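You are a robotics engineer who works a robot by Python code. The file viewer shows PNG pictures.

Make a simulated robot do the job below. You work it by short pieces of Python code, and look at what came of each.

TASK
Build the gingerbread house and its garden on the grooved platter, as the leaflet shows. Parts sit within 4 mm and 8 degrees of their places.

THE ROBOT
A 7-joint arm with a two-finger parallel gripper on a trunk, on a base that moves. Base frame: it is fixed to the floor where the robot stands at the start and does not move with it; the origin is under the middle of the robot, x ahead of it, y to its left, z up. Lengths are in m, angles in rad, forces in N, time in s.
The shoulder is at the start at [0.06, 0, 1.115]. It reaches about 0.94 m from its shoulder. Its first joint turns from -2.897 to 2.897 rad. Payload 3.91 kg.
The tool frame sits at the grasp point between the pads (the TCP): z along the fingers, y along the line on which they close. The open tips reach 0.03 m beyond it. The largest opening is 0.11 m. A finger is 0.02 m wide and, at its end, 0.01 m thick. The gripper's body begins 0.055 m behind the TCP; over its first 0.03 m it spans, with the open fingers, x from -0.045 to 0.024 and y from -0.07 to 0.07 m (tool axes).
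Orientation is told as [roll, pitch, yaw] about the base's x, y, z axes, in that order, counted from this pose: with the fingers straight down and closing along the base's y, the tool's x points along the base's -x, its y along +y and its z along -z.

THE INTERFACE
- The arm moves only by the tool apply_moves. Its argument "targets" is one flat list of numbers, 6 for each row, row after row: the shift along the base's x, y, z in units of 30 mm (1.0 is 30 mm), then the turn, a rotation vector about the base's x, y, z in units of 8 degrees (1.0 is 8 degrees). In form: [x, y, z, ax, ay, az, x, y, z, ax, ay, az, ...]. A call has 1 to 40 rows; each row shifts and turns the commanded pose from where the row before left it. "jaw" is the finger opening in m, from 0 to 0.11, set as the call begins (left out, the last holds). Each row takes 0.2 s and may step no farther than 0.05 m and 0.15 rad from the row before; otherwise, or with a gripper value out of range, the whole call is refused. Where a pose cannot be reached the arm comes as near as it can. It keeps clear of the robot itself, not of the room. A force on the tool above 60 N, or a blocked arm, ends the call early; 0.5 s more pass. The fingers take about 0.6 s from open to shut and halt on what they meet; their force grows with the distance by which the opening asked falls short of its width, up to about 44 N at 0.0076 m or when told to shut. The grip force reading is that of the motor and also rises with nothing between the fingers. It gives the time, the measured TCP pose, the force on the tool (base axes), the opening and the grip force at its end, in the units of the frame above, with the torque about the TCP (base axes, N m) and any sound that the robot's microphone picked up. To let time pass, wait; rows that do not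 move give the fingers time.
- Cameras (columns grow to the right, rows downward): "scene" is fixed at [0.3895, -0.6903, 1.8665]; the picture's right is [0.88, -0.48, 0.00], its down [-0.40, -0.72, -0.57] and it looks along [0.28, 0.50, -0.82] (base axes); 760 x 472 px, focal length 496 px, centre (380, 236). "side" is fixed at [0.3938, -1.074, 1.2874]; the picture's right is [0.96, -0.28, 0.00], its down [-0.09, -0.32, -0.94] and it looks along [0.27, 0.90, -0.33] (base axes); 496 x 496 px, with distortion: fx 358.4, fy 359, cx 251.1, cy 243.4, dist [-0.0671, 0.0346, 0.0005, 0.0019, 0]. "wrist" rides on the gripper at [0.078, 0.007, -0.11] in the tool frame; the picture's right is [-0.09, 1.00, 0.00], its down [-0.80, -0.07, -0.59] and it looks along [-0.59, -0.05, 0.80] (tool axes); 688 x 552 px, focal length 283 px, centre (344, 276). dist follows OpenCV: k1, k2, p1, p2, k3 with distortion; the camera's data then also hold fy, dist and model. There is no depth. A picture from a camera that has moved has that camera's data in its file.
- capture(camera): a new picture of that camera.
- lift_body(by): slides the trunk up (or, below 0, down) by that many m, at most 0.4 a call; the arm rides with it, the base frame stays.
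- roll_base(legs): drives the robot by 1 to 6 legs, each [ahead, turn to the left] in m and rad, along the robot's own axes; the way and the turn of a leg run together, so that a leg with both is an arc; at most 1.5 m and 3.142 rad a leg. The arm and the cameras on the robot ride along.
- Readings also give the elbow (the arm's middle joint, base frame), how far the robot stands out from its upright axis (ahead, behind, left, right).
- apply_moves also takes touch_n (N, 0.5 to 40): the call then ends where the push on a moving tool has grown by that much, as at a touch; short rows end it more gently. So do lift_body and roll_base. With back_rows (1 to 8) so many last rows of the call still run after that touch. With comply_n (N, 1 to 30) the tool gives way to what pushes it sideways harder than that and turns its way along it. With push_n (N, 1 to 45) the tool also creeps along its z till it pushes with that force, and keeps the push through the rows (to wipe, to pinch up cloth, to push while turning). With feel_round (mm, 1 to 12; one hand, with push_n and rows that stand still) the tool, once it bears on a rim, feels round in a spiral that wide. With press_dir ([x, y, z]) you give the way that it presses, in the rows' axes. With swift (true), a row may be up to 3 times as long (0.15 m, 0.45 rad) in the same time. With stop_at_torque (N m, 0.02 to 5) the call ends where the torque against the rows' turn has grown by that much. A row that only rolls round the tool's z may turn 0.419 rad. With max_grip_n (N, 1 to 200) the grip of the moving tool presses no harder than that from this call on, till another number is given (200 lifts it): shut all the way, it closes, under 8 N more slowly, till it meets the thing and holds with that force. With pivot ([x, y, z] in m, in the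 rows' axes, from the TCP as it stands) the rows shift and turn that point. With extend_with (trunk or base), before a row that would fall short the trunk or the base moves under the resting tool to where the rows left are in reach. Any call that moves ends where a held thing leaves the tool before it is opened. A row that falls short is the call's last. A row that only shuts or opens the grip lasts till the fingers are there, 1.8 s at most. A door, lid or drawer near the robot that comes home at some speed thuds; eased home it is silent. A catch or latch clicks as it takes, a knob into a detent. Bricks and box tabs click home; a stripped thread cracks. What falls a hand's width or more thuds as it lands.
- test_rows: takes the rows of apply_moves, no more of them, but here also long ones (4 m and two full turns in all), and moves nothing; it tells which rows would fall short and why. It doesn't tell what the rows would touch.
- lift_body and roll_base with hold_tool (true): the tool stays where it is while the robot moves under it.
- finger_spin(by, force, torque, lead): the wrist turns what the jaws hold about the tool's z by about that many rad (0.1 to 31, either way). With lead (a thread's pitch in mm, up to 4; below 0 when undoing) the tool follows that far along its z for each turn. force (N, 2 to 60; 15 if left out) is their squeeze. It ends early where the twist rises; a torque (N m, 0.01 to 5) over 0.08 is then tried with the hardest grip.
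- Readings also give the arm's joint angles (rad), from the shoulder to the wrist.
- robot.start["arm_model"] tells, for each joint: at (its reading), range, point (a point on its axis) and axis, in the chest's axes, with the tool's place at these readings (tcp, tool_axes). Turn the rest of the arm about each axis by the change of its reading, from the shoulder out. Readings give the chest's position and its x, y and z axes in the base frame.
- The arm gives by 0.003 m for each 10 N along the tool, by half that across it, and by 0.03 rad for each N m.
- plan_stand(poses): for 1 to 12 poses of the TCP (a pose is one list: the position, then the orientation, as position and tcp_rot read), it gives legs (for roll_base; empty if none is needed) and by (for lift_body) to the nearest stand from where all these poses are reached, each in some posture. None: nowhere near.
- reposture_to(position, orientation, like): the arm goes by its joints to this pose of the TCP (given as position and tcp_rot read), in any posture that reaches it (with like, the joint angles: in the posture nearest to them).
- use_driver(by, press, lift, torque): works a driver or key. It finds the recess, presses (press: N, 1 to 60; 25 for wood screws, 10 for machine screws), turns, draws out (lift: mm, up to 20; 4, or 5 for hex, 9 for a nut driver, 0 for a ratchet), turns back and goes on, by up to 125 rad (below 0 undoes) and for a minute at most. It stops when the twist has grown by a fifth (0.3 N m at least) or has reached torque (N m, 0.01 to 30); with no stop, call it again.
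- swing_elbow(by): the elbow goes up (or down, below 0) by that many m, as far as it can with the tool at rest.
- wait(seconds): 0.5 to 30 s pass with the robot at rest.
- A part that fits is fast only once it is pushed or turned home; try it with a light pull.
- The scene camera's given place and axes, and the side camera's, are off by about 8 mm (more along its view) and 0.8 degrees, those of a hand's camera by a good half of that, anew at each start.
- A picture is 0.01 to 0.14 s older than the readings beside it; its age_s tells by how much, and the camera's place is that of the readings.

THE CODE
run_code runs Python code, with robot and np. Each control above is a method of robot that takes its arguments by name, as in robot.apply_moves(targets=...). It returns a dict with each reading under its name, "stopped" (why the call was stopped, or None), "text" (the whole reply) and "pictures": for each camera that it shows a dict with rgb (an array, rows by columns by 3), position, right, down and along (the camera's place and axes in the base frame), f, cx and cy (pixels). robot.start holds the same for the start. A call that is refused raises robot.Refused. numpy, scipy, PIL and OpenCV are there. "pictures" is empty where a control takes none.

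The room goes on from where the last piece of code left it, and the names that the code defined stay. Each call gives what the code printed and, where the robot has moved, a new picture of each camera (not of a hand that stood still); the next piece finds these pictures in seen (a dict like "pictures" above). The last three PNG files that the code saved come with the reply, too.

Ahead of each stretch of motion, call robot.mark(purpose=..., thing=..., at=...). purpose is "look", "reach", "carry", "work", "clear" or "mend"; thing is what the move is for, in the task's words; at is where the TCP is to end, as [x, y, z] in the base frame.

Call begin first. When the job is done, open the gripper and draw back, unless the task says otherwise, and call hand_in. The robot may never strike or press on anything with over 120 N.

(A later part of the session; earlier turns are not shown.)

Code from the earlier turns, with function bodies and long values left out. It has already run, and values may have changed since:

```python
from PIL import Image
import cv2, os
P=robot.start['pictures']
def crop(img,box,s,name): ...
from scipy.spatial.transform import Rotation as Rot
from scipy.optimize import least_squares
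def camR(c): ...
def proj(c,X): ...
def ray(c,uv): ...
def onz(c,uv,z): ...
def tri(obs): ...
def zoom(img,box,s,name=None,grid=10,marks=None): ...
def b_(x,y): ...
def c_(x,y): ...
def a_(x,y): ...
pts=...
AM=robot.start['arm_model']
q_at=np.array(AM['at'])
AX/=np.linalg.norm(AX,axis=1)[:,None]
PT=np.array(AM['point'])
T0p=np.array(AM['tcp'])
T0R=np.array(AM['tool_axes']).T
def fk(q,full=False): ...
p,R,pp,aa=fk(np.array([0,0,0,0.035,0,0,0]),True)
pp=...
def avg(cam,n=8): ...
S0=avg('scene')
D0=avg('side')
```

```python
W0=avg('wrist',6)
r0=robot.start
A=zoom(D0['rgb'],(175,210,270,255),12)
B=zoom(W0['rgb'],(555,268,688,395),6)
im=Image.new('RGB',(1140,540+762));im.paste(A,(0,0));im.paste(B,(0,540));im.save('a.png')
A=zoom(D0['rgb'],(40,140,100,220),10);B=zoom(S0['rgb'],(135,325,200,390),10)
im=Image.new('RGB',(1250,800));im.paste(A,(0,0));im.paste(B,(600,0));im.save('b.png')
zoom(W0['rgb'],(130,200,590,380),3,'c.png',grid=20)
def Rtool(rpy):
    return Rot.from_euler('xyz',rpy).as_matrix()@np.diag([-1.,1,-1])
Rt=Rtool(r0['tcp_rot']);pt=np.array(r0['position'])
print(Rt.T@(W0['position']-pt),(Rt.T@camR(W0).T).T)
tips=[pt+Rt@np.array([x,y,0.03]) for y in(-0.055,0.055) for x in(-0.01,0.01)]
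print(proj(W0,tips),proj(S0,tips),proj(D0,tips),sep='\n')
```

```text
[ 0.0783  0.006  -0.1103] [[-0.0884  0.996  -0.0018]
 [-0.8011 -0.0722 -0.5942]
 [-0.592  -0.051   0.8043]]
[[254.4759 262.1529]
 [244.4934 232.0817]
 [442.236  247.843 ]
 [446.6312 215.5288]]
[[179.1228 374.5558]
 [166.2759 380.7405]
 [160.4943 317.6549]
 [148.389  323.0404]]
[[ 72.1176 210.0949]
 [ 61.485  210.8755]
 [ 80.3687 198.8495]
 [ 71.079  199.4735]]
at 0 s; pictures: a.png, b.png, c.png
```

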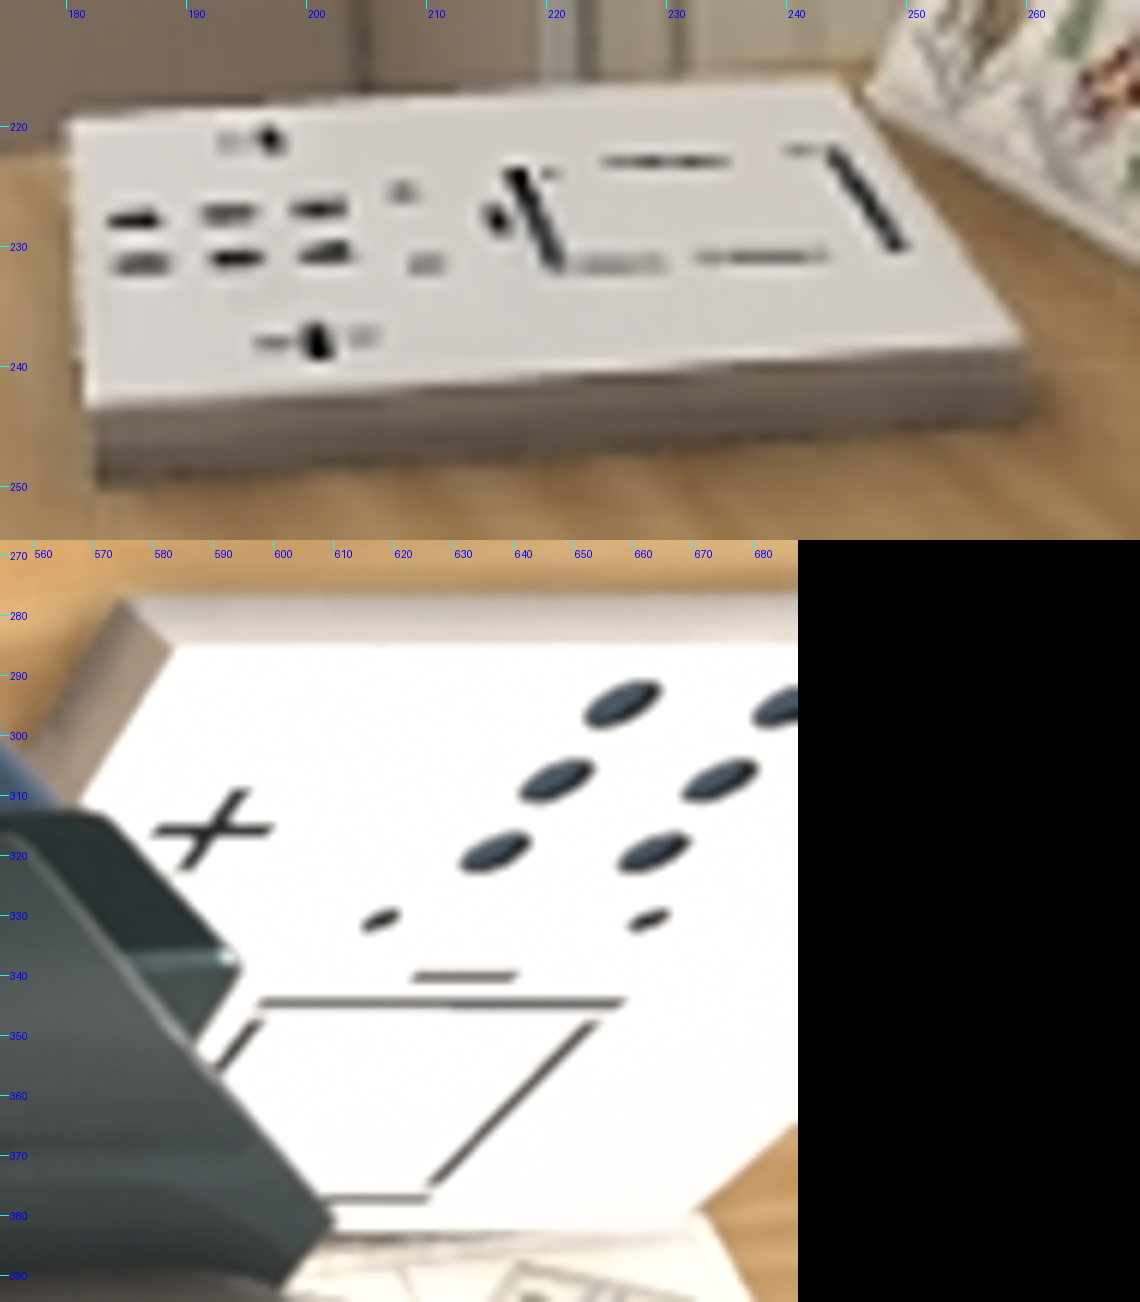

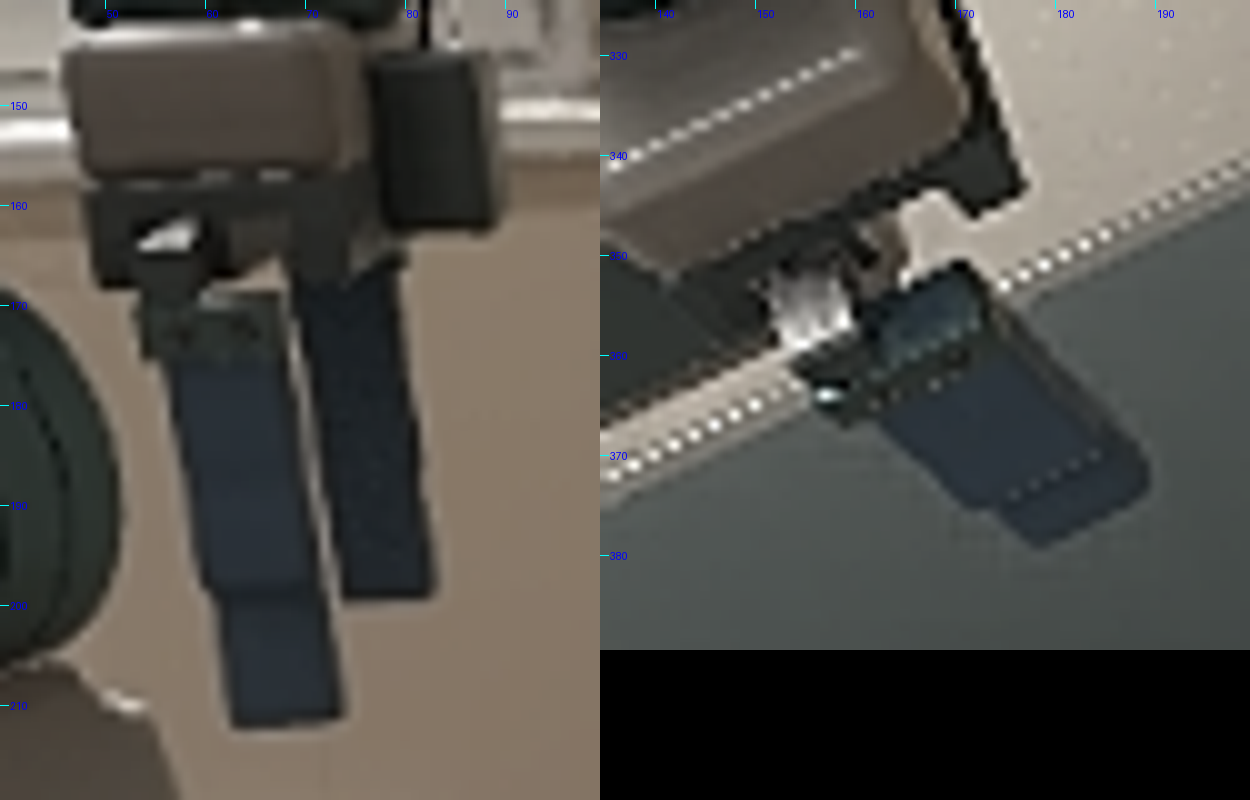

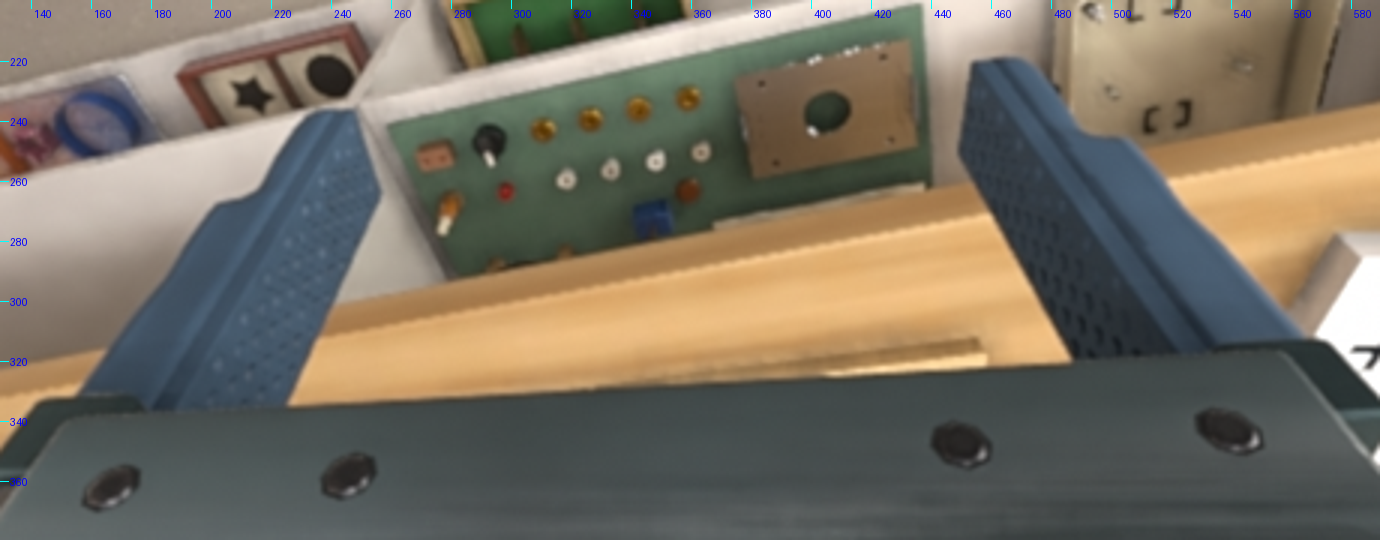

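```python
def Z(x0,y0,s,oy=0,ox=0): return lambda X,Y:(x0+(X-ox)/s-.5,y0+(Y-oy)/s-.5)
sa=Z(385,165,7);sb=Z(270,220,7);sc=Z(420,265,6);sp=Z(215,90,7);dp=Z(175,210,12);wp=Z(555,268,6,540);dg=Z(40,140,10);sg=Z(135,325,10,0,600);wg=Z(130,200,3)
# nominal wrist mount
Wm_p=np.array([0.0783,0.0066,-0.1102]);Wm_R=(Rt.T@camR(W0).T).T
def toolpose_from_cam(c):
    R=camR(c).T@np.linalg.inv(Wm_R.T); U,_,Vt=np.linalg.svd(R);R=U@Vt
    return np.array(c['position'])-R@Wm_p,R
OBS=[] # (cam, view, name, uv, sigma)
VIEWS={'w0':(pt,Rt)}
def ob(name,S=None,D=None,sig=0.5,**w):
    if S is not None: OBS.append(('S',None,name,S,sig))
    if D is not None: OBS.append(('D',None,name,D,sig))
    for k,v in w.items(): OBS.append(('W',k,name,v,sig))
ob('roofF_tl',sa(265,147),sb(222,65),0.8);ob('roofF_tr',sa(543,428),sb(404,165),0.8);ob('B_roofF_br',sa(513,575),sb(388,360),0.8);ob('roofR_tl',sa(432,50),sb(362,48),0.8)
ob('B_gabF_br',sa(805,876),sb(610,510),0.8);ob('gabF_ia',sa(745,545),sb(540,140));ob('gabF_ir',sa(832,755),sb(620,322));ob('gabF_il',sa(603,522),sb(445,232));ob('gabF_w',sa(723,605),sb(531,229),.3)
ob('gabR_ia',sa(921,425),sb(703,113));ob('gabR_ir',sa(1005,635),sb(781,287));ob('gabR_w',sa(897,488),sb(690,202),.3)
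ob('wallF_w1',sc(669,281),sb(788,524),.3);ob('wallF_w2',sc(755,368),sb(881,578),.3);ob('wallR_w1',sc(815,170),sb(964,487));ob('wallR_w2',sc(905,256),sb(1060,538),.3)
ob('door_ring',sc(581,495),sb(661,614),.3);ob('cane1',sc(293,461),sb(330,502));ob('cane2',sc(414,604),sb(439,589))
ob('purple1',sc(145,402),sb(205,588));ob('yellow1',sc(206,305),sb(290,542));ob('red2',sa(573,720),sb(420,408));ob('red1',sc(384,460),sb(460,650),1);ob('purple2',sc(424,244),sb(538,538),1)
ob('B_fr',(461,441),c_(492,880),1);ob('B_br',b_(903,661),c_(1160,688),1);ob('B_fl',(320,258),c_(168,464),1)
ob('leaf_tl',a_(265,8),c_(430,36),1);ob('leaf_tr',a_(890,460),c_(657,80),1)
ob('P_fr',sp(328,847),dp(88,407),w0=wp(174,646));ob('P_br',sp(1022,595),dp(1026,343));ob('P_fl',sp(90,290),dp(62,120));ob('P_bl',sp(722,90),dp(838,74))
ob('P_R1',sp(266,577),dp(141,265),w0=wp(622,705));ob('P_R2',sp(340,551),dp(236,259),w0=wp(557,781));ob('P_R3',sp(415,526),dp(326,253),w0=wp(495,852))
ob('P_L1',sp(231,493),dp(135,220));ob('P_L2',sp(304,469),dp(229,214),w0=wp(720,781));ob('P_L3',sp(377,444),dp(319,209),w0=wp(654,852))
ob('P_cR',sp(503,532),dp(426,264),w0=wp(381,920));ob('P_cL',sp(434,392),dp(403,192),w0=wp(649,920));ob('P_xR',sp(466,698),dp(317,341),w0=wp(214,830));ob('P_xL',sp(286,307),dp(269,140))
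ob('P_door',sp(532,440),dp(497,219),w0=wp(466,977))
ob('shelf_b',(254,291),(167,386),1.5);ob('shelf_m',(224,231),(160,307),1.5);ob('corner',(181,150),(148.5,227),1)
KNOWN={}
def known(name,view,ptool,sig=0.001): KNOWN[name]=(view,np.array(ptool),sig)
known('f1','w0',[-0.01,-0.055,0.03]);known('f2','w0',[0.01,-0.055,0.03]);known('f3','w0',[-0.01,0.055,0.03]);known('f4','w0',[0.01,0.055,0.03])
known('f1o','w0',[-0.01,-0.064,0.03]);known('f2o','w0',[0.01,-0.064,0.03])
ob('f1',w0=wg(381,191),sig=1);ob('f2',w0=wg(355,108),sig=1);ob('f3',D=dg(436,598),w0=wg(959,152),sig=1);ob('f4',w0=wg(973,61),sig=1)
ob('f1o',sg(1151,490),dg(344,718),sig=1);ob('f2o',sg(1038,550),dg(232,730),sig=1)
def adj(c,d):
    c=dict(c);R=camR(c)@Rot.from_rotvec(d[3:]).as_matrix().T
    U,_,Vt=np.linalg.svd(R);R=U@Vt
    c['position']=np.array(c['position'])+d[:3];c['right'],c['down'],c['along']=R;return c
def wcam(p,R,d=None,rgb=None):
    if d is None: d=CAL[12:18]
    Rm=Wm_R@Rot.from_rotvec(d[3:]).as_matrix().T;U,_,Vt=np.linalg.svd(Rm);Rm=U@Vt;Rc=Rm@R.T
    return dict(position=p+R@(Wm_p+d[:3]),right=Rc[0],down=Rc[1],along=Rc[2],f=283.2,cx=344.,cy=276.,rgb=rgb)
CAL=np.zeros(18);PTS={}
def BA(verbose=True):
    global CAL,PTS,SC,DC,ZP,ZB,DV
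    names=sorted({o[2] for o in OBS});idx={n:i for i,n in enumerate(names)};vs=sorted(VIEWS);vi={v:i for i,v in enumerate(vs)}
    def cams(x):
        C={('S',None):adj(S0,x[:6]),('D',None):adj(D0,x[6:12])};V={}
        for v in vs:
            d=x[20+6*vi[v]:26+6*vi[v]];p,R=VIEWS[v];V[v]=(p+d[:3],Rot.from_rotvec(d[3:]).as_matrix()@R);C[('W',v)]=wcam(*V[v],x[12:18])
        return C,V
    n0=20+6*len(vs);x0=np.r_[CAL,0.865,0.845,np.zeros(6*len(vs))];C,V=cams(x0);X0=[]
    for n in names:
        o=[(C[(a,b)],uv) for a,b,m,uv,s in OBS if m==n]
        if n in KNOWN: v,q,s=KNOWN[n];X0.append(V[v][0]+V[v][1]@q)
        elif len(o)>1: X0.append(tri(o)[0])
        else: X0.append(onz(o[0][0],o[0][1],0.865 if n[0]=='P' else 0.845))
    x0=np.r_[x0,np.ravel(X0)]
    G={}
    for a,b,m,uv,s in OBS: G.setdefault((a,b),[]).append((idx[m],uv[0],uv[1],s))
    G={k:np.array(v) for k,v in G.items()}
    iP=[idx[n] for n in names if n[:2]=='P_'];iB=[idx[n] for n in names if n[:2]=='B_']
    def res(x):
        C,V=cams(x);X=x[n0:].reshape(-1,3);r=[]
        for k,g in G.items(): r.append(((proj(C[k],X[g[:,0].astype(int)])-g[:,1:3])/g[:,3:4]).ravel())
        r+= [x[0:3]/.007,x[3:6]/.01,x[6:9]/.007,x[9:12]/.01,x[12:15]/.003,x[15:18]/.006,(X[iP,2]-x[18])/.0002,(X[iB,2]-x[19])/.0005]
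        r.append((x[20:n0].reshape(-1,6)/np.array([.0005]*3+[.002]*3)).ravel())
        for n,(v,q,s) in KNOWN.items():
            if n in idx: r.append((X[idx[n]]-V[v][0]-V[v][1]@q)/s)
        return np.concatenate(r)
    s=least_squares(res,x0,loss='soft_l1',f_scale=1.5,x_scale=0.001,max_nfev=40);x=s.x
    CAL=x[:18];ZP,ZB=x[18:20];PTS={n:x[n0+3*i:n0+3*i+3] for n,i in idx.items()};C,V=cams(x);SC=C[('S',None)];DC=C[('D',None)];DV=V
    if verbose:
        print('cal',CAL.reshape(3,6),'ZP,ZB',ZP,ZB,'cost',s.cost)
        for a,b,m,uv,sg_ in OBS:
            e=proj(C[(a,b)],PTS[m])[0]-uv
            if np.linalg.norm(e)>2.2*sg_: print('  big',a,b,m,e)
    return s
s=BA()
TH=0.165
def nt(p): return np.array([p[0]*np.cos(TH)+p[1]*np.sin(TH),-p[0]*np.sin(TH)+p[1]*np.cos(TH),p[2]])
for n,p in PTS.items(): print(n,p,nt(p))
for uv in [(181,150),(250,236),(330,338),(430,470)]: print('edge',nt(onz(SC,uv,0.835)))
```

```text
cal [[-0.007  -0.0071  0.0093 -0.0026  0.0139 -0.0102]
 [ 0.0005  0.0094 -0.0025  0.0021  0.0003  0.0086]
 [-0.0004 -0.0021  0.0029  0.0086  0.0032 -0.0017]] ZP,ZB 0.8743606489264899 0.8651479823466272 cost 15.324186648732482
B_br [ 1.0223 -0.5417  0.8651] [ 0.9195 -0.7023  0.8651]
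B_fl [ 0.5546 -0.076   0.8651] [ 0.5346 -0.1661  0.8651]
B_fr [ 0.61   -0.5839  0.8651] [ 0.5058 -0.6762  0.8651]
B_gabF_br [ 0.8758 -0.357   0.8652] [ 0.8053 -0.496   0.8652]
B_roofF_br [ 0.8599 -0.2125  0.8652] [ 0.8133 -0.3509  0.8652]
P_L1 [0.5179 0.3029 0.8744] [0.5607 0.2137 0.8744]
P_L2 [0.5479 0.3005 0.8744] [0.5898 0.2064 0.8744]
P_L3 [0.5775 0.2984 0.8744] [0.6187 0.1995 0.8744]
P_R1 [0.5145 0.2551 0.8744] [0.5494 0.1671 0.8744]
P_R2 [0.5441 0.253  0.8744] [0.5782 0.1602 0.8744]
P_R3 [0.5736 0.2503 0.8744] [0.6069 0.1527 0.8744]
P_bl [0.7857 0.4178 0.8744] [0.8437 0.283  0.8744]
P_br [0.7612 0.1015 0.8744] [ 0.7676 -0.0249  0.8744]
P_cL [0.6084 0.3137 0.8744] [0.6517 0.2095 0.8744]
P_cR [0.6022 0.2304 0.8744] [0.6319 0.1283 0.8744]
P_door [0.6321 0.2703 0.8744] [0.6679 0.1628 0.8744]
P_fl [0.5078 0.438  0.8744] [0.5728 0.3486 0.8744]
P_fr [0.4843 0.1209 0.8743] [0.4976 0.0397 0.8743]
P_xL [0.5742 0.3885 0.8744] [0.6302 0.2889 0.8744]
P_xR [0.5571 0.1612 0.8744] [0.576  0.0675 0.8744]
cane1 [ 0.717  -0.4438  0.935 ] [ 0.6343 -0.5555  0.935 ]
cane2 [ 0.7222 -0.5036  0.936 ] [ 0.6297 -0.6154  0.936 ]
corner [0.3712 0.4668 0.843 ] [0.4428 0.3995 0.843 ]
door_ring [ 0.8031 -0.4955  0.9105] [ 0.7108 -0.6206  0.9105]
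f1 [ 0.2435 -0.311   1.1136] [ 0.1891 -0.3467  1.1136]
f1o [ 0.2439 -0.3196  1.114 ] [ 0.1881 -0.3553  1.114 ]
f2 [ 0.2246 -0.3107  1.1141] [ 0.1705 -0.3433  1.1141]
f2o [ 0.2242 -0.3198  1.1137] [ 0.1686 -0.3522  1.1137]
f3 [ 0.2436 -0.2003  1.1134] [ 0.2073 -0.2376  1.1134]
f4 [ 0.2244 -0.2006  1.1138] [ 0.1884 -0.2347  1.1138]
gabF_ia [ 0.8683 -0.2988  0.9898] [ 0.8074 -0.4374  0.9898]
gabF_il [ 0.8641 -0.2434  0.934 ] [ 0.8124 -0.3821  0.934 ]
gabF_ir [ 0.8733 -0.3525  0.9387] [ 0.8035 -0.4912  0.9387]
gabF_w [ 0.8682 -0.2979  0.9546] [ 0.8075 -0.4364  0.9546]
gabR_ia [ 0.9424 -0.2903  0.9908] [ 0.8819 -0.4411  0.9908]
gabR_ir [ 0.9455 -0.3453  0.9412] [ 0.8759 -0.4959  0.9412]
gabR_w [ 0.9424 -0.2895  0.9549] [ 0.8821 -0.4403  0.9549]
leaf_tl [0.9559 0.4816 1.1102] [1.0221 0.3181 1.1102]
leaf_tr [1.0174 0.0671 1.1137] [ 1.0146 -0.1009  1.1137]
purple1 [ 0.7049 -0.3829  0.8751] [ 0.6325 -0.4935  0.8751]
purple2 [ 0.8301 -0.3817  0.8743] [ 0.7562 -0.5129  0.8743]
red1 [ 0.7666 -0.4433  0.8751] [ 0.6834 -0.5632  0.8751]
red2 [ 0.8399 -0.2757  0.8755] [ 0.7832 -0.4099  0.8755]
roofF_tl [ 0.8451 -0.0659  0.9516] [ 0.8227 -0.2038  0.9516]
roofF_tr [ 0.8602 -0.212   0.9515] [ 0.8137 -0.3504  0.9515]
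roofR_tl [ 0.9197 -0.0572  0.951 ] [ 0.8978 -0.2075  0.951 ]
shelf_b [0.3855 0.4352 0.0194] [0.4517 0.3659 0.0194]
shelf_m [0.3843 0.4315 0.4715] [0.4499 0.3625 0.4715]
wallF_w1 [ 0.8832 -0.4459  0.904 ] [ 0.7979 -0.5849  0.904 ]
wallF_w2 [ 0.8876 -0.4874  0.9051] [ 0.7955 -0.6266  0.9051]
wallR_w1 [ 0.9591 -0.437   0.9021] [ 0.8743 -0.5886  0.9021]
wallR_w2 [ 0.9626 -0.48    0.904 ] [ 0.8707 -0.6316  0.904 ]
yellow1 [ 0.7452 -0.3625  0.8759] [ 0.6755 -0.48    0.8759]
edge [0.4432 0.4084 0.835 ]
edge [0.4435 0.0186 0.835 ]
edge [ 0.4406 -0.3348  0.835 ]
edge [ 0.4325 -0.675   0.835 ]
at 0 s; pictures: none, as the robot has not moved
```

```python
for x in (0.74,0.76,0.775,0.785,0.79):
    d=(np.array([x,0,0.93])-pt)/0.03
    r=robot.test_rows(targets=list(d)+[0,0,90/8])
    print(x,r['text'])
def xy(n,t): return np.array([n*np.cos(TH)-t*np.sin(TH),n*np.sin(TH)+t*np.cos(TH)])
for n,t in [(0.876,-0.61),(0.886,-0.44),(0.8,-0.606),(0.749,0.205)]:
    print(n,t,robot.plan_stand(poses=[list(xy(n,t))+[0.94,0,0,1.57+0.1]])['text'])
# floor-level shelf front
zoom(W0['rgb'],(0,80,688,300),2,'a.png',grid=20)
zoom(D0['rgb'],(100,300,300,496),5,'b.png',grid=20)
```

```text
0.74 every row is in reach
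0.76 every row is in reach
0.775 every row is in reach
0.785 every row is in reach
0.79 every row is in reach
0.876 -0.61 legs: [[0.0, -1.107], [0.5031, 0.0], [0.0, 1.107]]
by: 0.0
0.886 -0.44 legs: [[0.0, -1.107], [0.5031, 0.0], [0.0, 1.107]]
by: 0.0
0.8 -0.606 legs: [[0.0, -1.107], [0.5031, 0.0], [0.0, 1.107]]
by: 0.0
0.749 0.205 legs: [[0.15, 0.0]]
by: 0.0
at 0 s; pictures: scene, wrist, side, a.png, b.png
```

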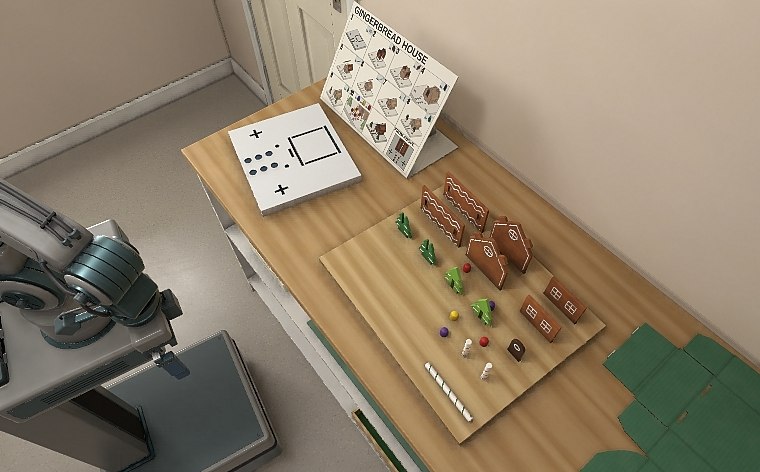

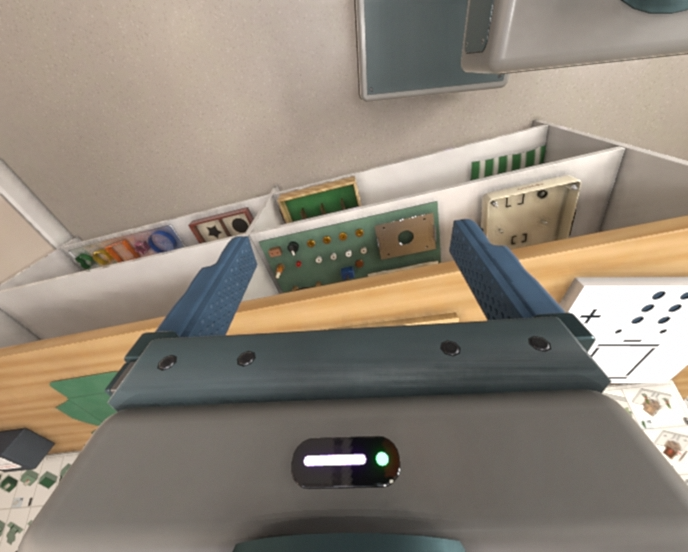

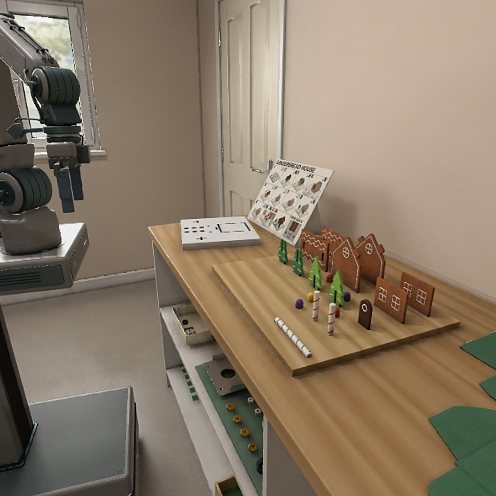

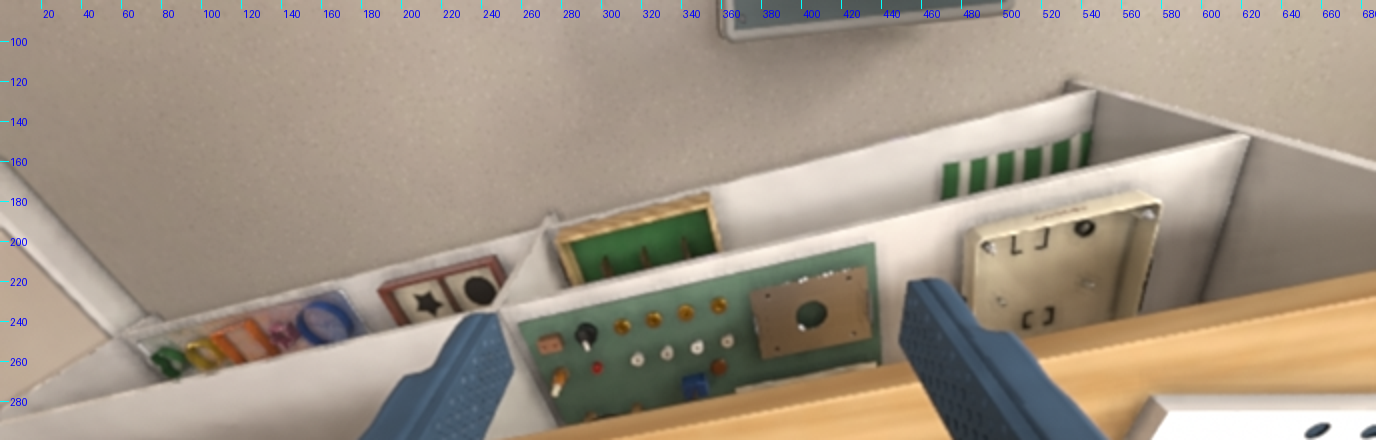

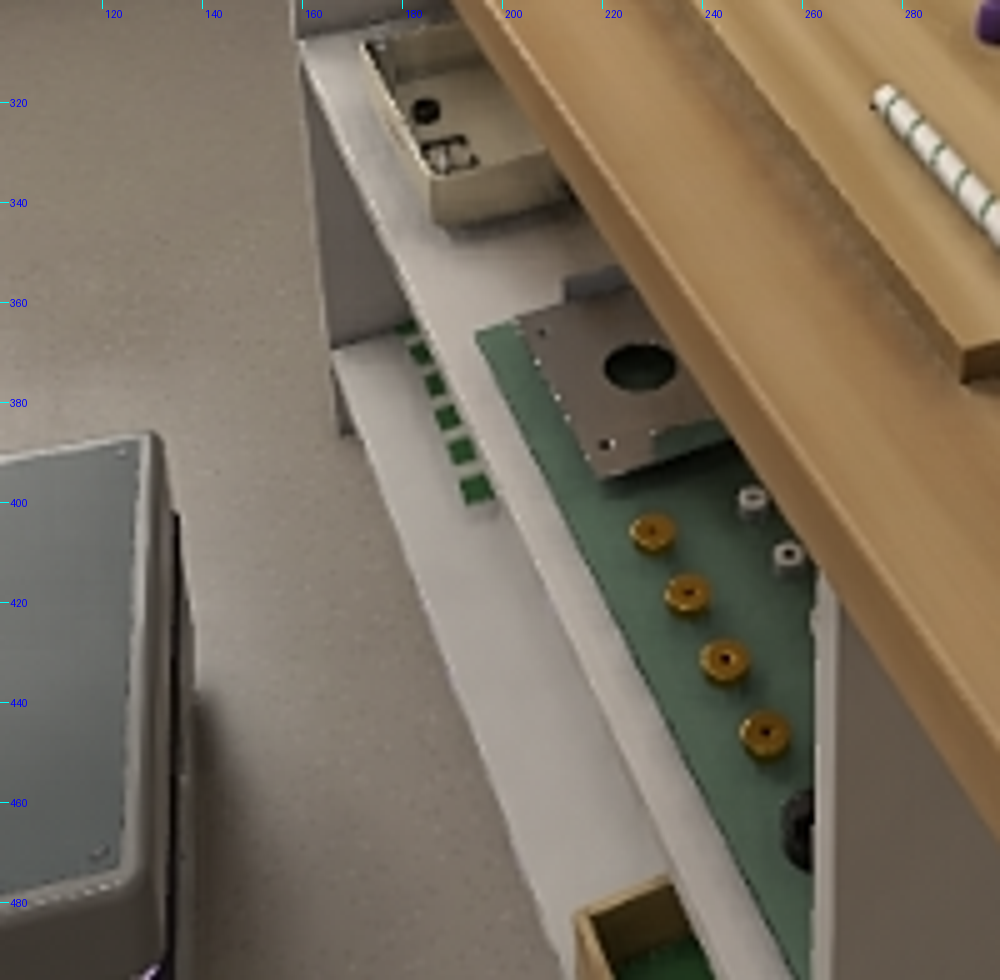

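```python
wz=Z(0,80,2);dz=Z(100,300,5)
ob('shelf_b',w0=wz(1067,81),sig=1.5);ob('shelf_m',w0=wz(1249,136),sig=1.5)
ob('shelf_l',D=dz(331,352),w0=wz(1096,91),sig=1)
ob('g1',D=dz(652,532),w0=wg(688,98),sig=.7);ob('g4',D=dz(765,733),w0=wg(543,130),sig=.7);ob('hole',D=dz(641,367),w0=wg(827,112),sig=.7)
ob('crate',D=dz(578,918),w0=wz(710,196),sig=1.5)
s=BA()
for n in ['shelf_b','shelf_m','shelf_l','g1','g4','hole','crate','B_br','gabR_w','wallR_w2','P_xL','P_bl','P_br','P_fl','P_fr']: print(n,PTS[n],nt(PTS[n]))
Wc=wcam(*DV['w0'])
for X,Y in [(1067,81),(551,213),(148,314)]: print(nt(onz(Wc,wz(X,Y),0.0)))
zl=PTS['shelf_l'][2]
for X,Y in [(1096,91),(800,163),(540,231),(120,336)]: print(nt(onz(Wc,wz(X,Y),zl)))
for X,Y in [(331,352),(545,930)]: print(nt(onz(DC,dz(X,Y),zl)))
zm=PTS['shelf_m'][2]
for X,Y in [(1249,136),(497,305),(2,415)]: print(nt(onz(Wc,wz(X,Y),zm)))
```

```text
cal [[-0.0057 -0.0078  0.0085 -0.0018  0.0161 -0.011 ]
 [ 0.0001  0.0098 -0.003   0.0027  0.0015  0.0079]
 [-0.0001 -0.0018  0.0031  0.0102  0.0014 -0.0018]] ZP,ZB 0.8747523247578118 0.8651524794274639 cost 16.79130187790448
shelf_b [0.3831 0.4448 0.0107] [0.4509 0.3758 0.0107]
shelf_m [0.3827 0.4383 0.467 ] [0.4495 0.3695 0.467 ]
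shelf_l [0.3841 0.4447 0.1122] [0.452  0.3755 0.1122]
g1 [ 0.5607 -0.2488  0.4826] [ 0.5122 -0.3375  0.4826]
g4 [ 0.5861 -0.4008  0.4818] [ 0.5123 -0.4916  0.4818]
hole [ 0.5852 -0.1096  0.4877] [ 0.5593 -0.2042  0.4877]
crate [ 0.499  -0.2501  0.1743] [ 0.4512 -0.3287  0.1743]
B_br [ 1.0204 -0.5426  0.8651] [ 0.9174 -0.7028  0.8651]
gabR_w [ 0.9413 -0.2906  0.9546] [ 0.8808 -0.4413  0.9546]
wallR_w2 [ 0.9611 -0.4809  0.9038] [ 0.8691 -0.6322  0.9038]
P_xL [0.5742 0.3875 0.8748] [0.63   0.288  0.8748]
P_bl [0.7853 0.4161 0.8748] [0.843  0.2815 0.8748]
P_br [0.7606 0.1001 0.8748] [ 0.7667 -0.0262  0.8748]
P_fl [0.5078 0.4373 0.8747] [0.5728 0.3479 0.8747]
P_fr [0.4842 0.1201 0.8747] [0.4974 0.039  0.8747]
[0.4534 0.3826 0.    ]
[ 0.449  -0.6908  0.    ]
[ 0.4395 -1.7783  0.    ]
[0.4522 0.3757 0.1122]
[ 0.4456 -0.1509  0.1122]
[ 0.4482 -0.69    0.1122]
[ 0.4425 -1.7553  0.1122]
[0.4515 0.3753 0.1122]
[ 0.4451 -0.2829  0.1122]
[0.449  0.3699 0.467 ]
[ 0.4369 -0.672   0.467 ]
[ 0.4233 -1.6405  0.467 ]
at 0 s; pictures: none, as the robot has not moved
```

```python
tgt=xy(0.035,-0.265)
h=np.arctan2(tgt[1],tgt[0]);L=np.linalg.norm(tgt)
robot.mark(purpose="reach",thing="stand at the table between platter and parts",at=[0.46,-0.45,1.144])
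r=robot.roll_base(legs=[[0,float(h)],[float(L),0],[0,float(0.158-h)]])
print(r['text']);b=r['robot x, y, heading'];print(nt([b[0],b[1],0]))
```

```text
time_s: 8.5
position: [0.3467, -0.4634, 1.1439]
tcp_rot: [-0.002, -0.003, 0.171]
contact_force: [-0.4, 0.7, -0.4]
wrist_torque: [0.0, 0.02, 0.0]
width: 0.1101
finger_force: 0.0
joint angles: [0.543, -0.138, -0.394, 2.239, -0.061, 1.03, -0.902]
elbow: [0.111, -0.2488, 1.4977]
trunk travel left (down, up): [-0.56, 0.05]
robot x, y, heading: [0.0717, -0.2524, 0.17]
stands out: [0.29, 0.254, 0.258, 0.326]
chest position: [0.0727, -0.2519, 1.1151]
chest axes: [[0.9854, 0.1704, 0.0], [-0.1704, 0.9854, -0.0001], [0.0, 0.0001, 1.0]]
[ 0.0293 -0.2607  0.    ]
at 9 s; pictures: scene, wrist, side
```

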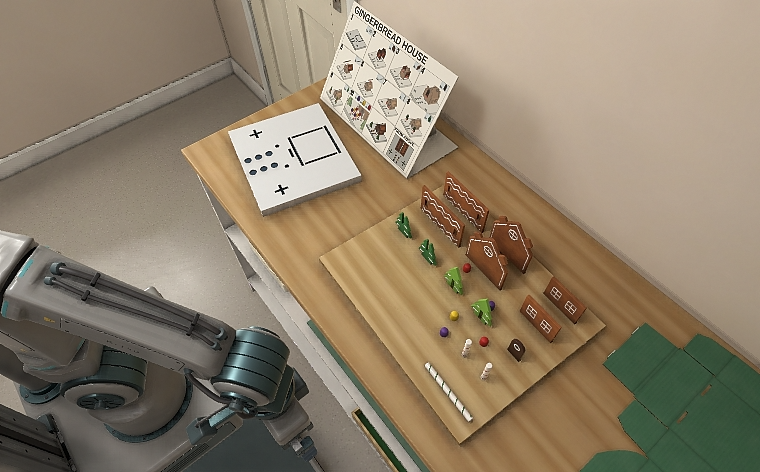

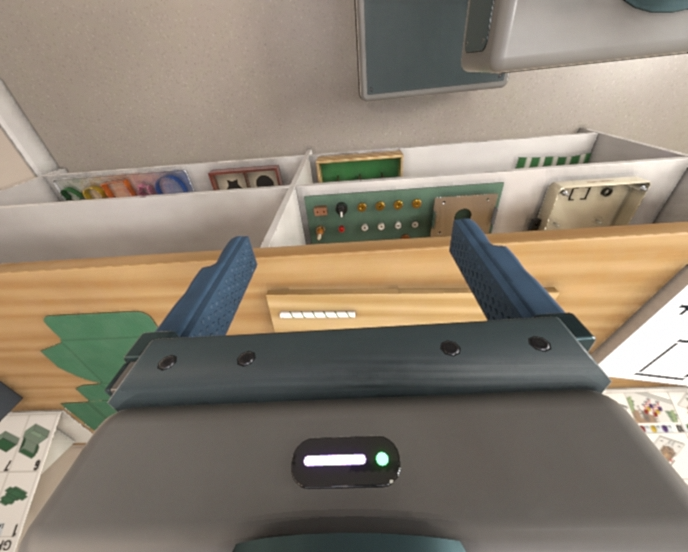

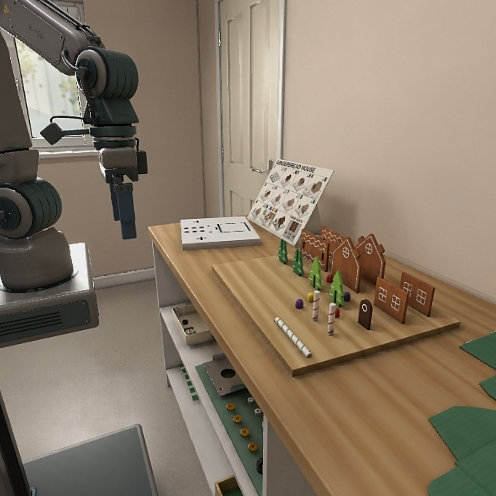

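```python
def pose(r): return np.array(r['position']),Rtool(r['tcp_rot'])
VIEWS['w1']=pose(r);W1=seen['wrist']
Wc=wcam(*VIEWS['w1'])
for uv,z in [((598,132),0.112),((450,144),0.112),((308,154),0.112),((306,184),0.467),((686,157),0.467),((310,149),0)]: print(nt(onz(Wc,uv,z)))
for uv in [(365,99),(505,87)]: print('base',nt(onz(Wc,uv,0.22)))
g=nt(onz(Wc,(450,144),0.112))[0]-0.0293-0.289
print('gap',g)
if g>0.12:
    robot.mark(purpose="reach",thing="stand at the table between platter and parts",at=[0.453,-0.445,1.144])
    r=robot.roll_base(legs=[[0.107,-0.012]])
    print(r['text']);b=r['robot x, y, heading'];print(nt([b[0],b[1],0]))
```

```text
[0.4519 0.3766 0.112 ]
[ 0.4507 -0.148   0.112 ]
[ 0.4441 -0.6791  0.112 ]
[ 0.4416 -0.6441  0.467 ]
[0.4483 0.3527 0.467 ]
[ 0.4507 -0.6845  0.    ]
base [ 0.2744 -0.4618  0.22  ]
base [ 0.2773 -0.0399  0.22  ]
gap 0.132368459066108
time_s: 10.0
position: [0.4483, -0.4506, 1.1443]
tcp_rot: [-0.002, -0.002, 0.155]
contact_force: [0.4, -0.5, -0.2]
wrist_torque: [0.01, -0.02, -0.01]
width: 0.1101
finger_force: 0.1
joint angles: [0.543, -0.138, -0.396, 2.239, -0.061, 1.03, -0.904]
elbow: [0.2158, -0.2302, 1.4948]
trunk travel left (down, up): [-0.56, 0.05]
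robot x, y, heading: [0.1798, -0.2324, 0.156]
stands out: [0.29, 0.258, 0.258, 0.326]
chest position: [0.1784, -0.233, 1.1147]
chest axes: [[0.9879, 0.1549, -0.0005], [-0.1549, 0.9879, 0.0], [0.0005, 0.0001, 1.0]]
[ 0.1392 -0.2588  0.    ]
at 10 s; pictures: scene, wrist, side
```

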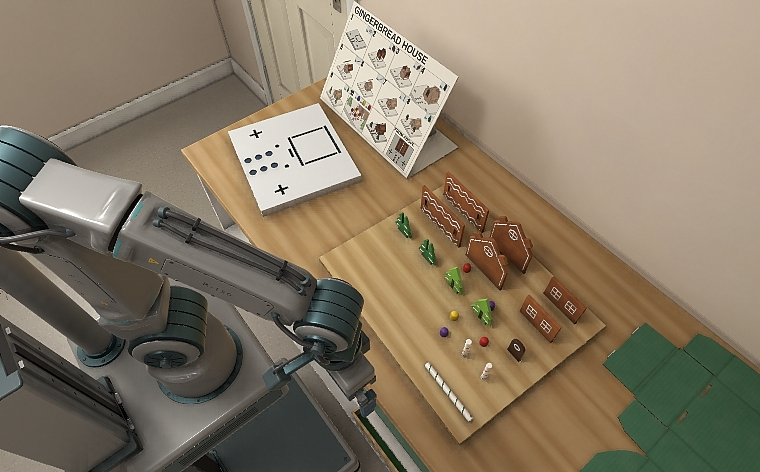

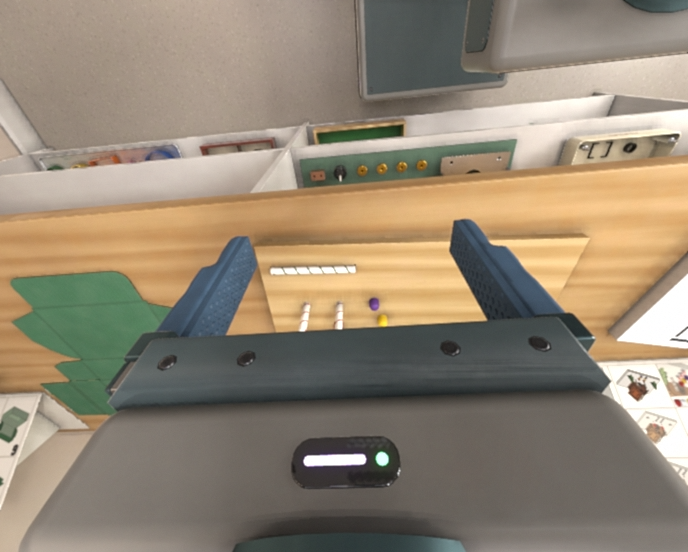

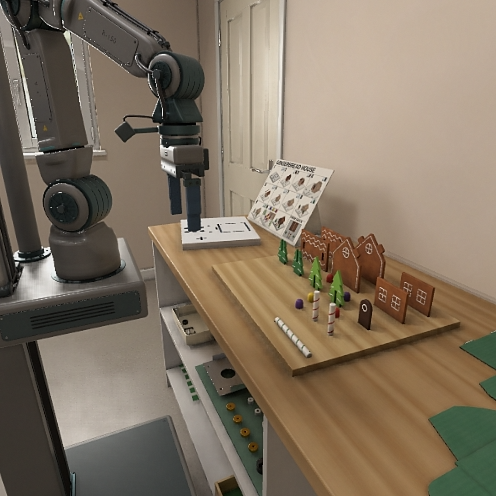

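```python
from scipy.spatial.transform import Slerp
VIEWS['w2']=pose(r);W2=seen['wrist'];IMG={'w0':W0['rgb'],'w1':W1['rgb'],'w2':W2['rgb']}
def rz(a): return Rot.from_rotvec([0,0,a]).as_matrix()
def ry(a): return Rot.from_rotvec([0,a,0]).as_matrix()
def rx(a): return Rot.from_rotvec([a,0,0]).as_matrix()
RD=np.diag([-1.,1,-1]);dg_=np.pi/180
def N(n,t,z): return np.r_[xy(n,t),z]
CMD=list(pose(r));LAST=r
def plan(wps,v=0.045,w=0.13,blend=0.03,start=None,acc=0.012):
    # wps: list of (p,R); returns list of poses along a corner-rounded path
    st=start if start is not None else CMD
    Ps=[np.array(st[0])]+[np.array(p,float) for p,R in wps];Rs=[st[1]]+[R for p,R in wps]
    rv=[Rot.from_matrix(Rs[i+1]@Rs[i].T).as_rotvec() for i in range(len(wps))]
    Ls=np.array([max(np.linalg.norm(Ps[i+1]-Ps[i]),np.linalg.norm(rv[i])*v/w,1e-6) for i in range(len(wps))]);S=np.r_[0,np.cumsum(Ls)]
    def lin(s):
        i=min(max(np.searchsorted(S,s)-1,0),len(Ls)-1);u=(s-S[i])/Ls[i]
        return Ps[i]+u*(Ps[i+1]-Ps[i]),Rot.from_rotvec(rv[i]*u).as_matrix()@Rs[i]
    def mix(a,b,u): return a[0]+u*(b[0]-a[0]),Rot.from_rotvec(Rot.from_matrix(b[1]@a[1].T).as_rotvec()*u).as_matrix()@a[1]
    bl=blend if np.ndim(blend) else [blend]*len(wps)
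    def at(s):
        for k in range(1,len(Ls)):
            b=min(bl[k-1],Ls[k-1]/2,Ls[k]/2)
            if b>0 and abs(s-S[k])<b:
                u=(s-S[k]+b)/(2*b);m=(Ps[k],Rs[k])
                return mix(mix(lin(S[k]-b),m,u),mix(m,lin(S[k]+b),u),u)
        return lin(s)
    n=1
    while True:
        stp=np.minimum(v,acc*np.minimum(np.arange(n)+.7,np.arange(n)[::-1]+.5))
        if stp.sum()>=S[-1]: break
        n+=1
    ss=np.cumsum(stp)*S[-1]/stp.sum()
    return [at(s) for s in ss]
def rows(poses,start=None):
    p,R=start if start is not None else CMD;out=[]
    for q,Q in poses:
        out+=list((q-p)/0.03)+list(Rot.from_matrix(Q@R.T).as_rotvec()/(8*dg_));p,R=q,Q
    return [float(x) for x in out]
def brief(r):
    p,R=pose(r)
    print('t',r['time_s'],'p',p,'rpy',r['tcp_rot'],'F',r['contact_force'],'T',r['wrist_torque'],'w',r['width'],r['finger_force'],'err',(p-CMD[0])*1000,Rot.from_matrix(R@CMD[1].T).as_rotvec(),'q',r['joint angles'],'stop',r['stopped'])
    extra=[l for l in r['text'].split('\n') if not any(l.startswith(k) for k in ['time_s','position','tcp_rot','contact_force','wrist_torque','width','finger_force','joint','elbow','trunk','robot x','stands','chest'])]
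    if extra: print('  ',extra)
def run(poses,**kw):
    global CMD,LAST
    for i in range(0,len(poses),40):
        ch=poses[i:i+40]
        r=robot.apply_moves(targets=rows(ch),**kw);LAST=r
        CMD=[ch[-1][0].copy(),ch[-1][1].copy()]
        if r['stopped']: CMD=list(pose(r));break
    brief(r);return r
def go(wps,v=0.045,w=0.13,blend=0.03,acc=0.012,test=True,**kw):
    ps=plan(wps,v,w,blend,acc=acc)
    if test and len(ps)<=40:
        t=robot.test_rows(targets=rows(ps))['text']
        if 'every row is in reach' not in t: print('NOT RUN',t);return None
    return run(ps,**kw)
def snap(name,n=4):
    L=[robot.capture(camera='wrist') for _ in range(n)]
    IMG[name]=np.mean([l['pictures']['wrist']['rgb'].astype(float) for l in L],0).round().astype(np.uint8)
    VIEWS[name]=pose(LAST);return IMG[name]
Rl=rz(TH+0.05)@ry(-40*dg_)@RD
pl=N(0.835,0.115,1.095)
c=wcam(pl,Rl)
print(proj(c,[N(1.022,0.318,1.11),N(1.015,-0.10,1.113),N(0.865,-0.10,0.855),N(0.872,0.318,0.855)]))
robot.mark(purpose="look",thing="leaflet",at=list(pl))
r=go([(pl,Rl)])
snap('L1',8);Image.fromarray(IMG['L1'][::-1,::-1]).resize((1376,1104),Image.LANCZOS).save('a.png')
```

```text
[[536.9254 319.3427]
 [152.0821 341.5573]
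 [ 57.8797   0.0619]
 [590.6242 -22.4834]]
t 15.4 p [0.8083 0.2496 1.0937] rpy [-0.001, -0.693, 0.213] F [0.1, -0.2, -1.0] T [0.0, 0.01, -0.02] w 0.1101 0.1 err [ 3.5297 -0.9888 -1.3   ] [-0.0018  0.0049 -0.0026] q [-0.525, 0.784, 0.192, 1.211, -0.812, 0.695, 1.084] stop None
at 15 s; pictures: scene, wrist, side, a.png
```

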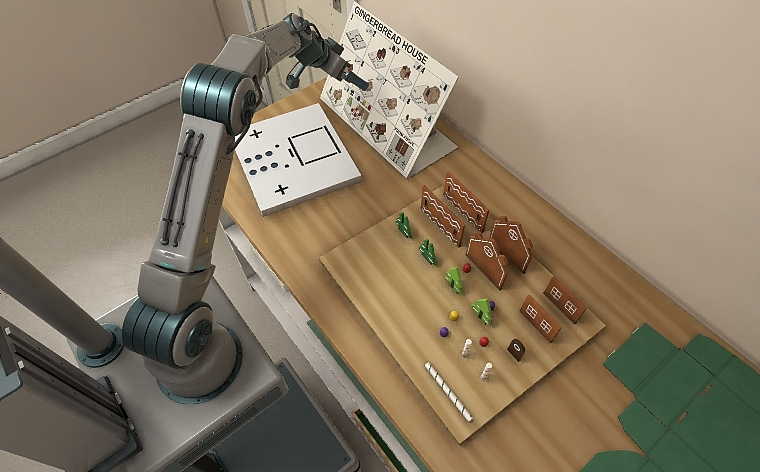

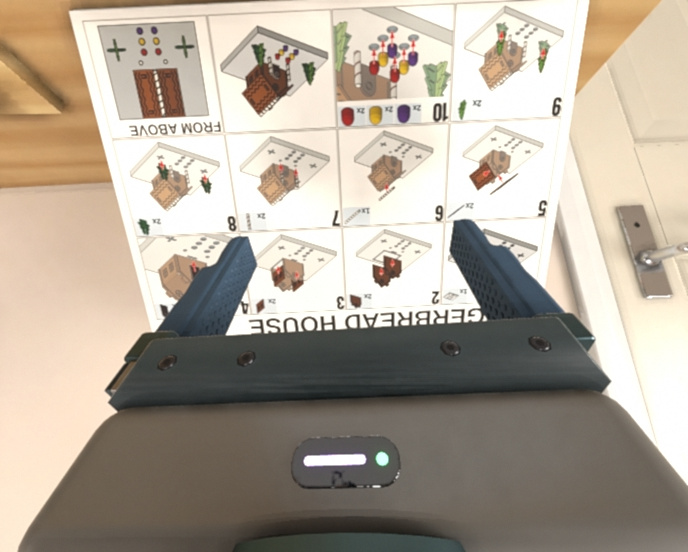

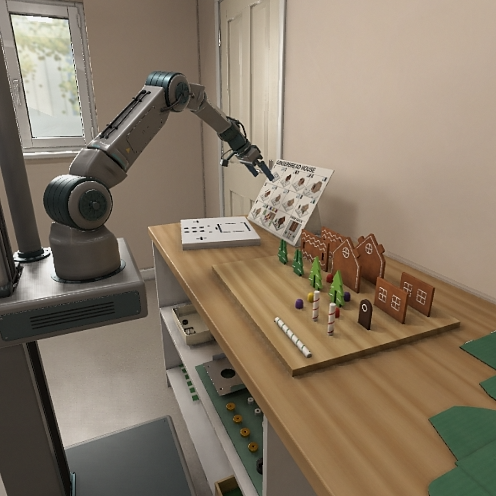

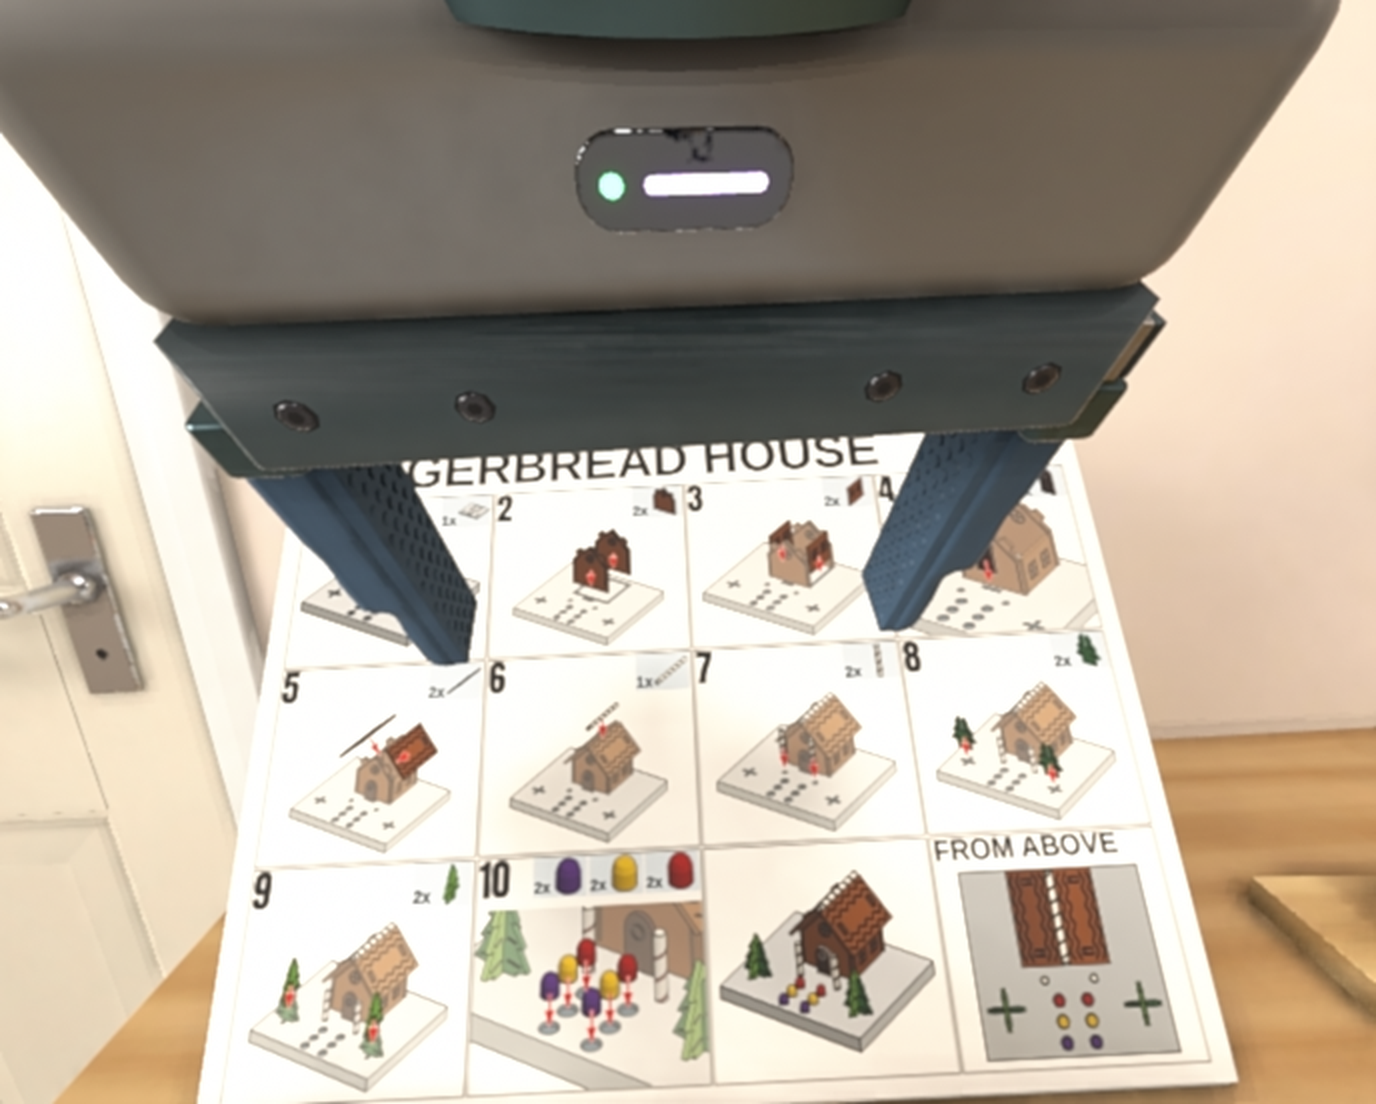

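```python
F=IMG['L1'][::-1,::-1].copy()
def montage(items,name,cols=3):
    w=max(i.width for i in items);h=max(i.height for i in items);rw=(len(items)+cols-1)//cols
    im=Image.new('RGB',(w*cols,h*rw))
    for k,i in enumerate(items): im.paste(i,((k%cols)*w,(k//cols)*h))
    im.save(name)
def cz(img,box,s): x0,y0,x1,y1=box;return Image.fromarray(img[y0:y1,x0:x1]).resize(((x1-x0)*s,(y1-y0)*s),Image.LANCZOS)
montage([cz(F,b,7) for b in [(250,245,340,325),(345,240,435,320),(460,235,550,315),(140,345,230,425)]],'a.png',2)
montage([cz(F,b,7) for b in [(250,340,340,422),(355,335,450,417),(465,330,560,412),(122,455,225,548)]],'b.png',2)
montage([cz(F,b,6) for b in [(235,425,360,548),(355,425,475,535),(470,420,600,540)]],'c.png',2)
print(LAST['text'])
```

```text
time_s: 15.4
position: [0.8083, 0.2496, 1.0937]
tcp_rot: [-0.001, -0.693, 0.213]
contact_force: [0.1, -0.2, -1.0]
wrist_torque: [0.0, 0.01, -0.02]
width: 0.1101
finger_force: 0.1
joint angles: [-0.525, 0.784, 0.192, 1.211, -0.812, 0.695, 1.084]
elbow: [0.4576, -0.0312, 1.3552]
joints allow a turn about the tool's z of: [2.967, -4.189]
trunk travel left (down, up): [-0.56, 0.05]
robot x, y, heading: [0.1799, -0.2324, 0.158]
stands out: [0.728, 0.258, 0.45, 0.258]
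chest position: [0.178, -0.2328, 1.1144]
chest axes: [[0.9878, 0.1557, -0.0001], [-0.1557, 0.9878, -0.0002], [0.0001, 0.0002, 1.0]]
at 15 s; pictures: a.png, b.png, c.png
```

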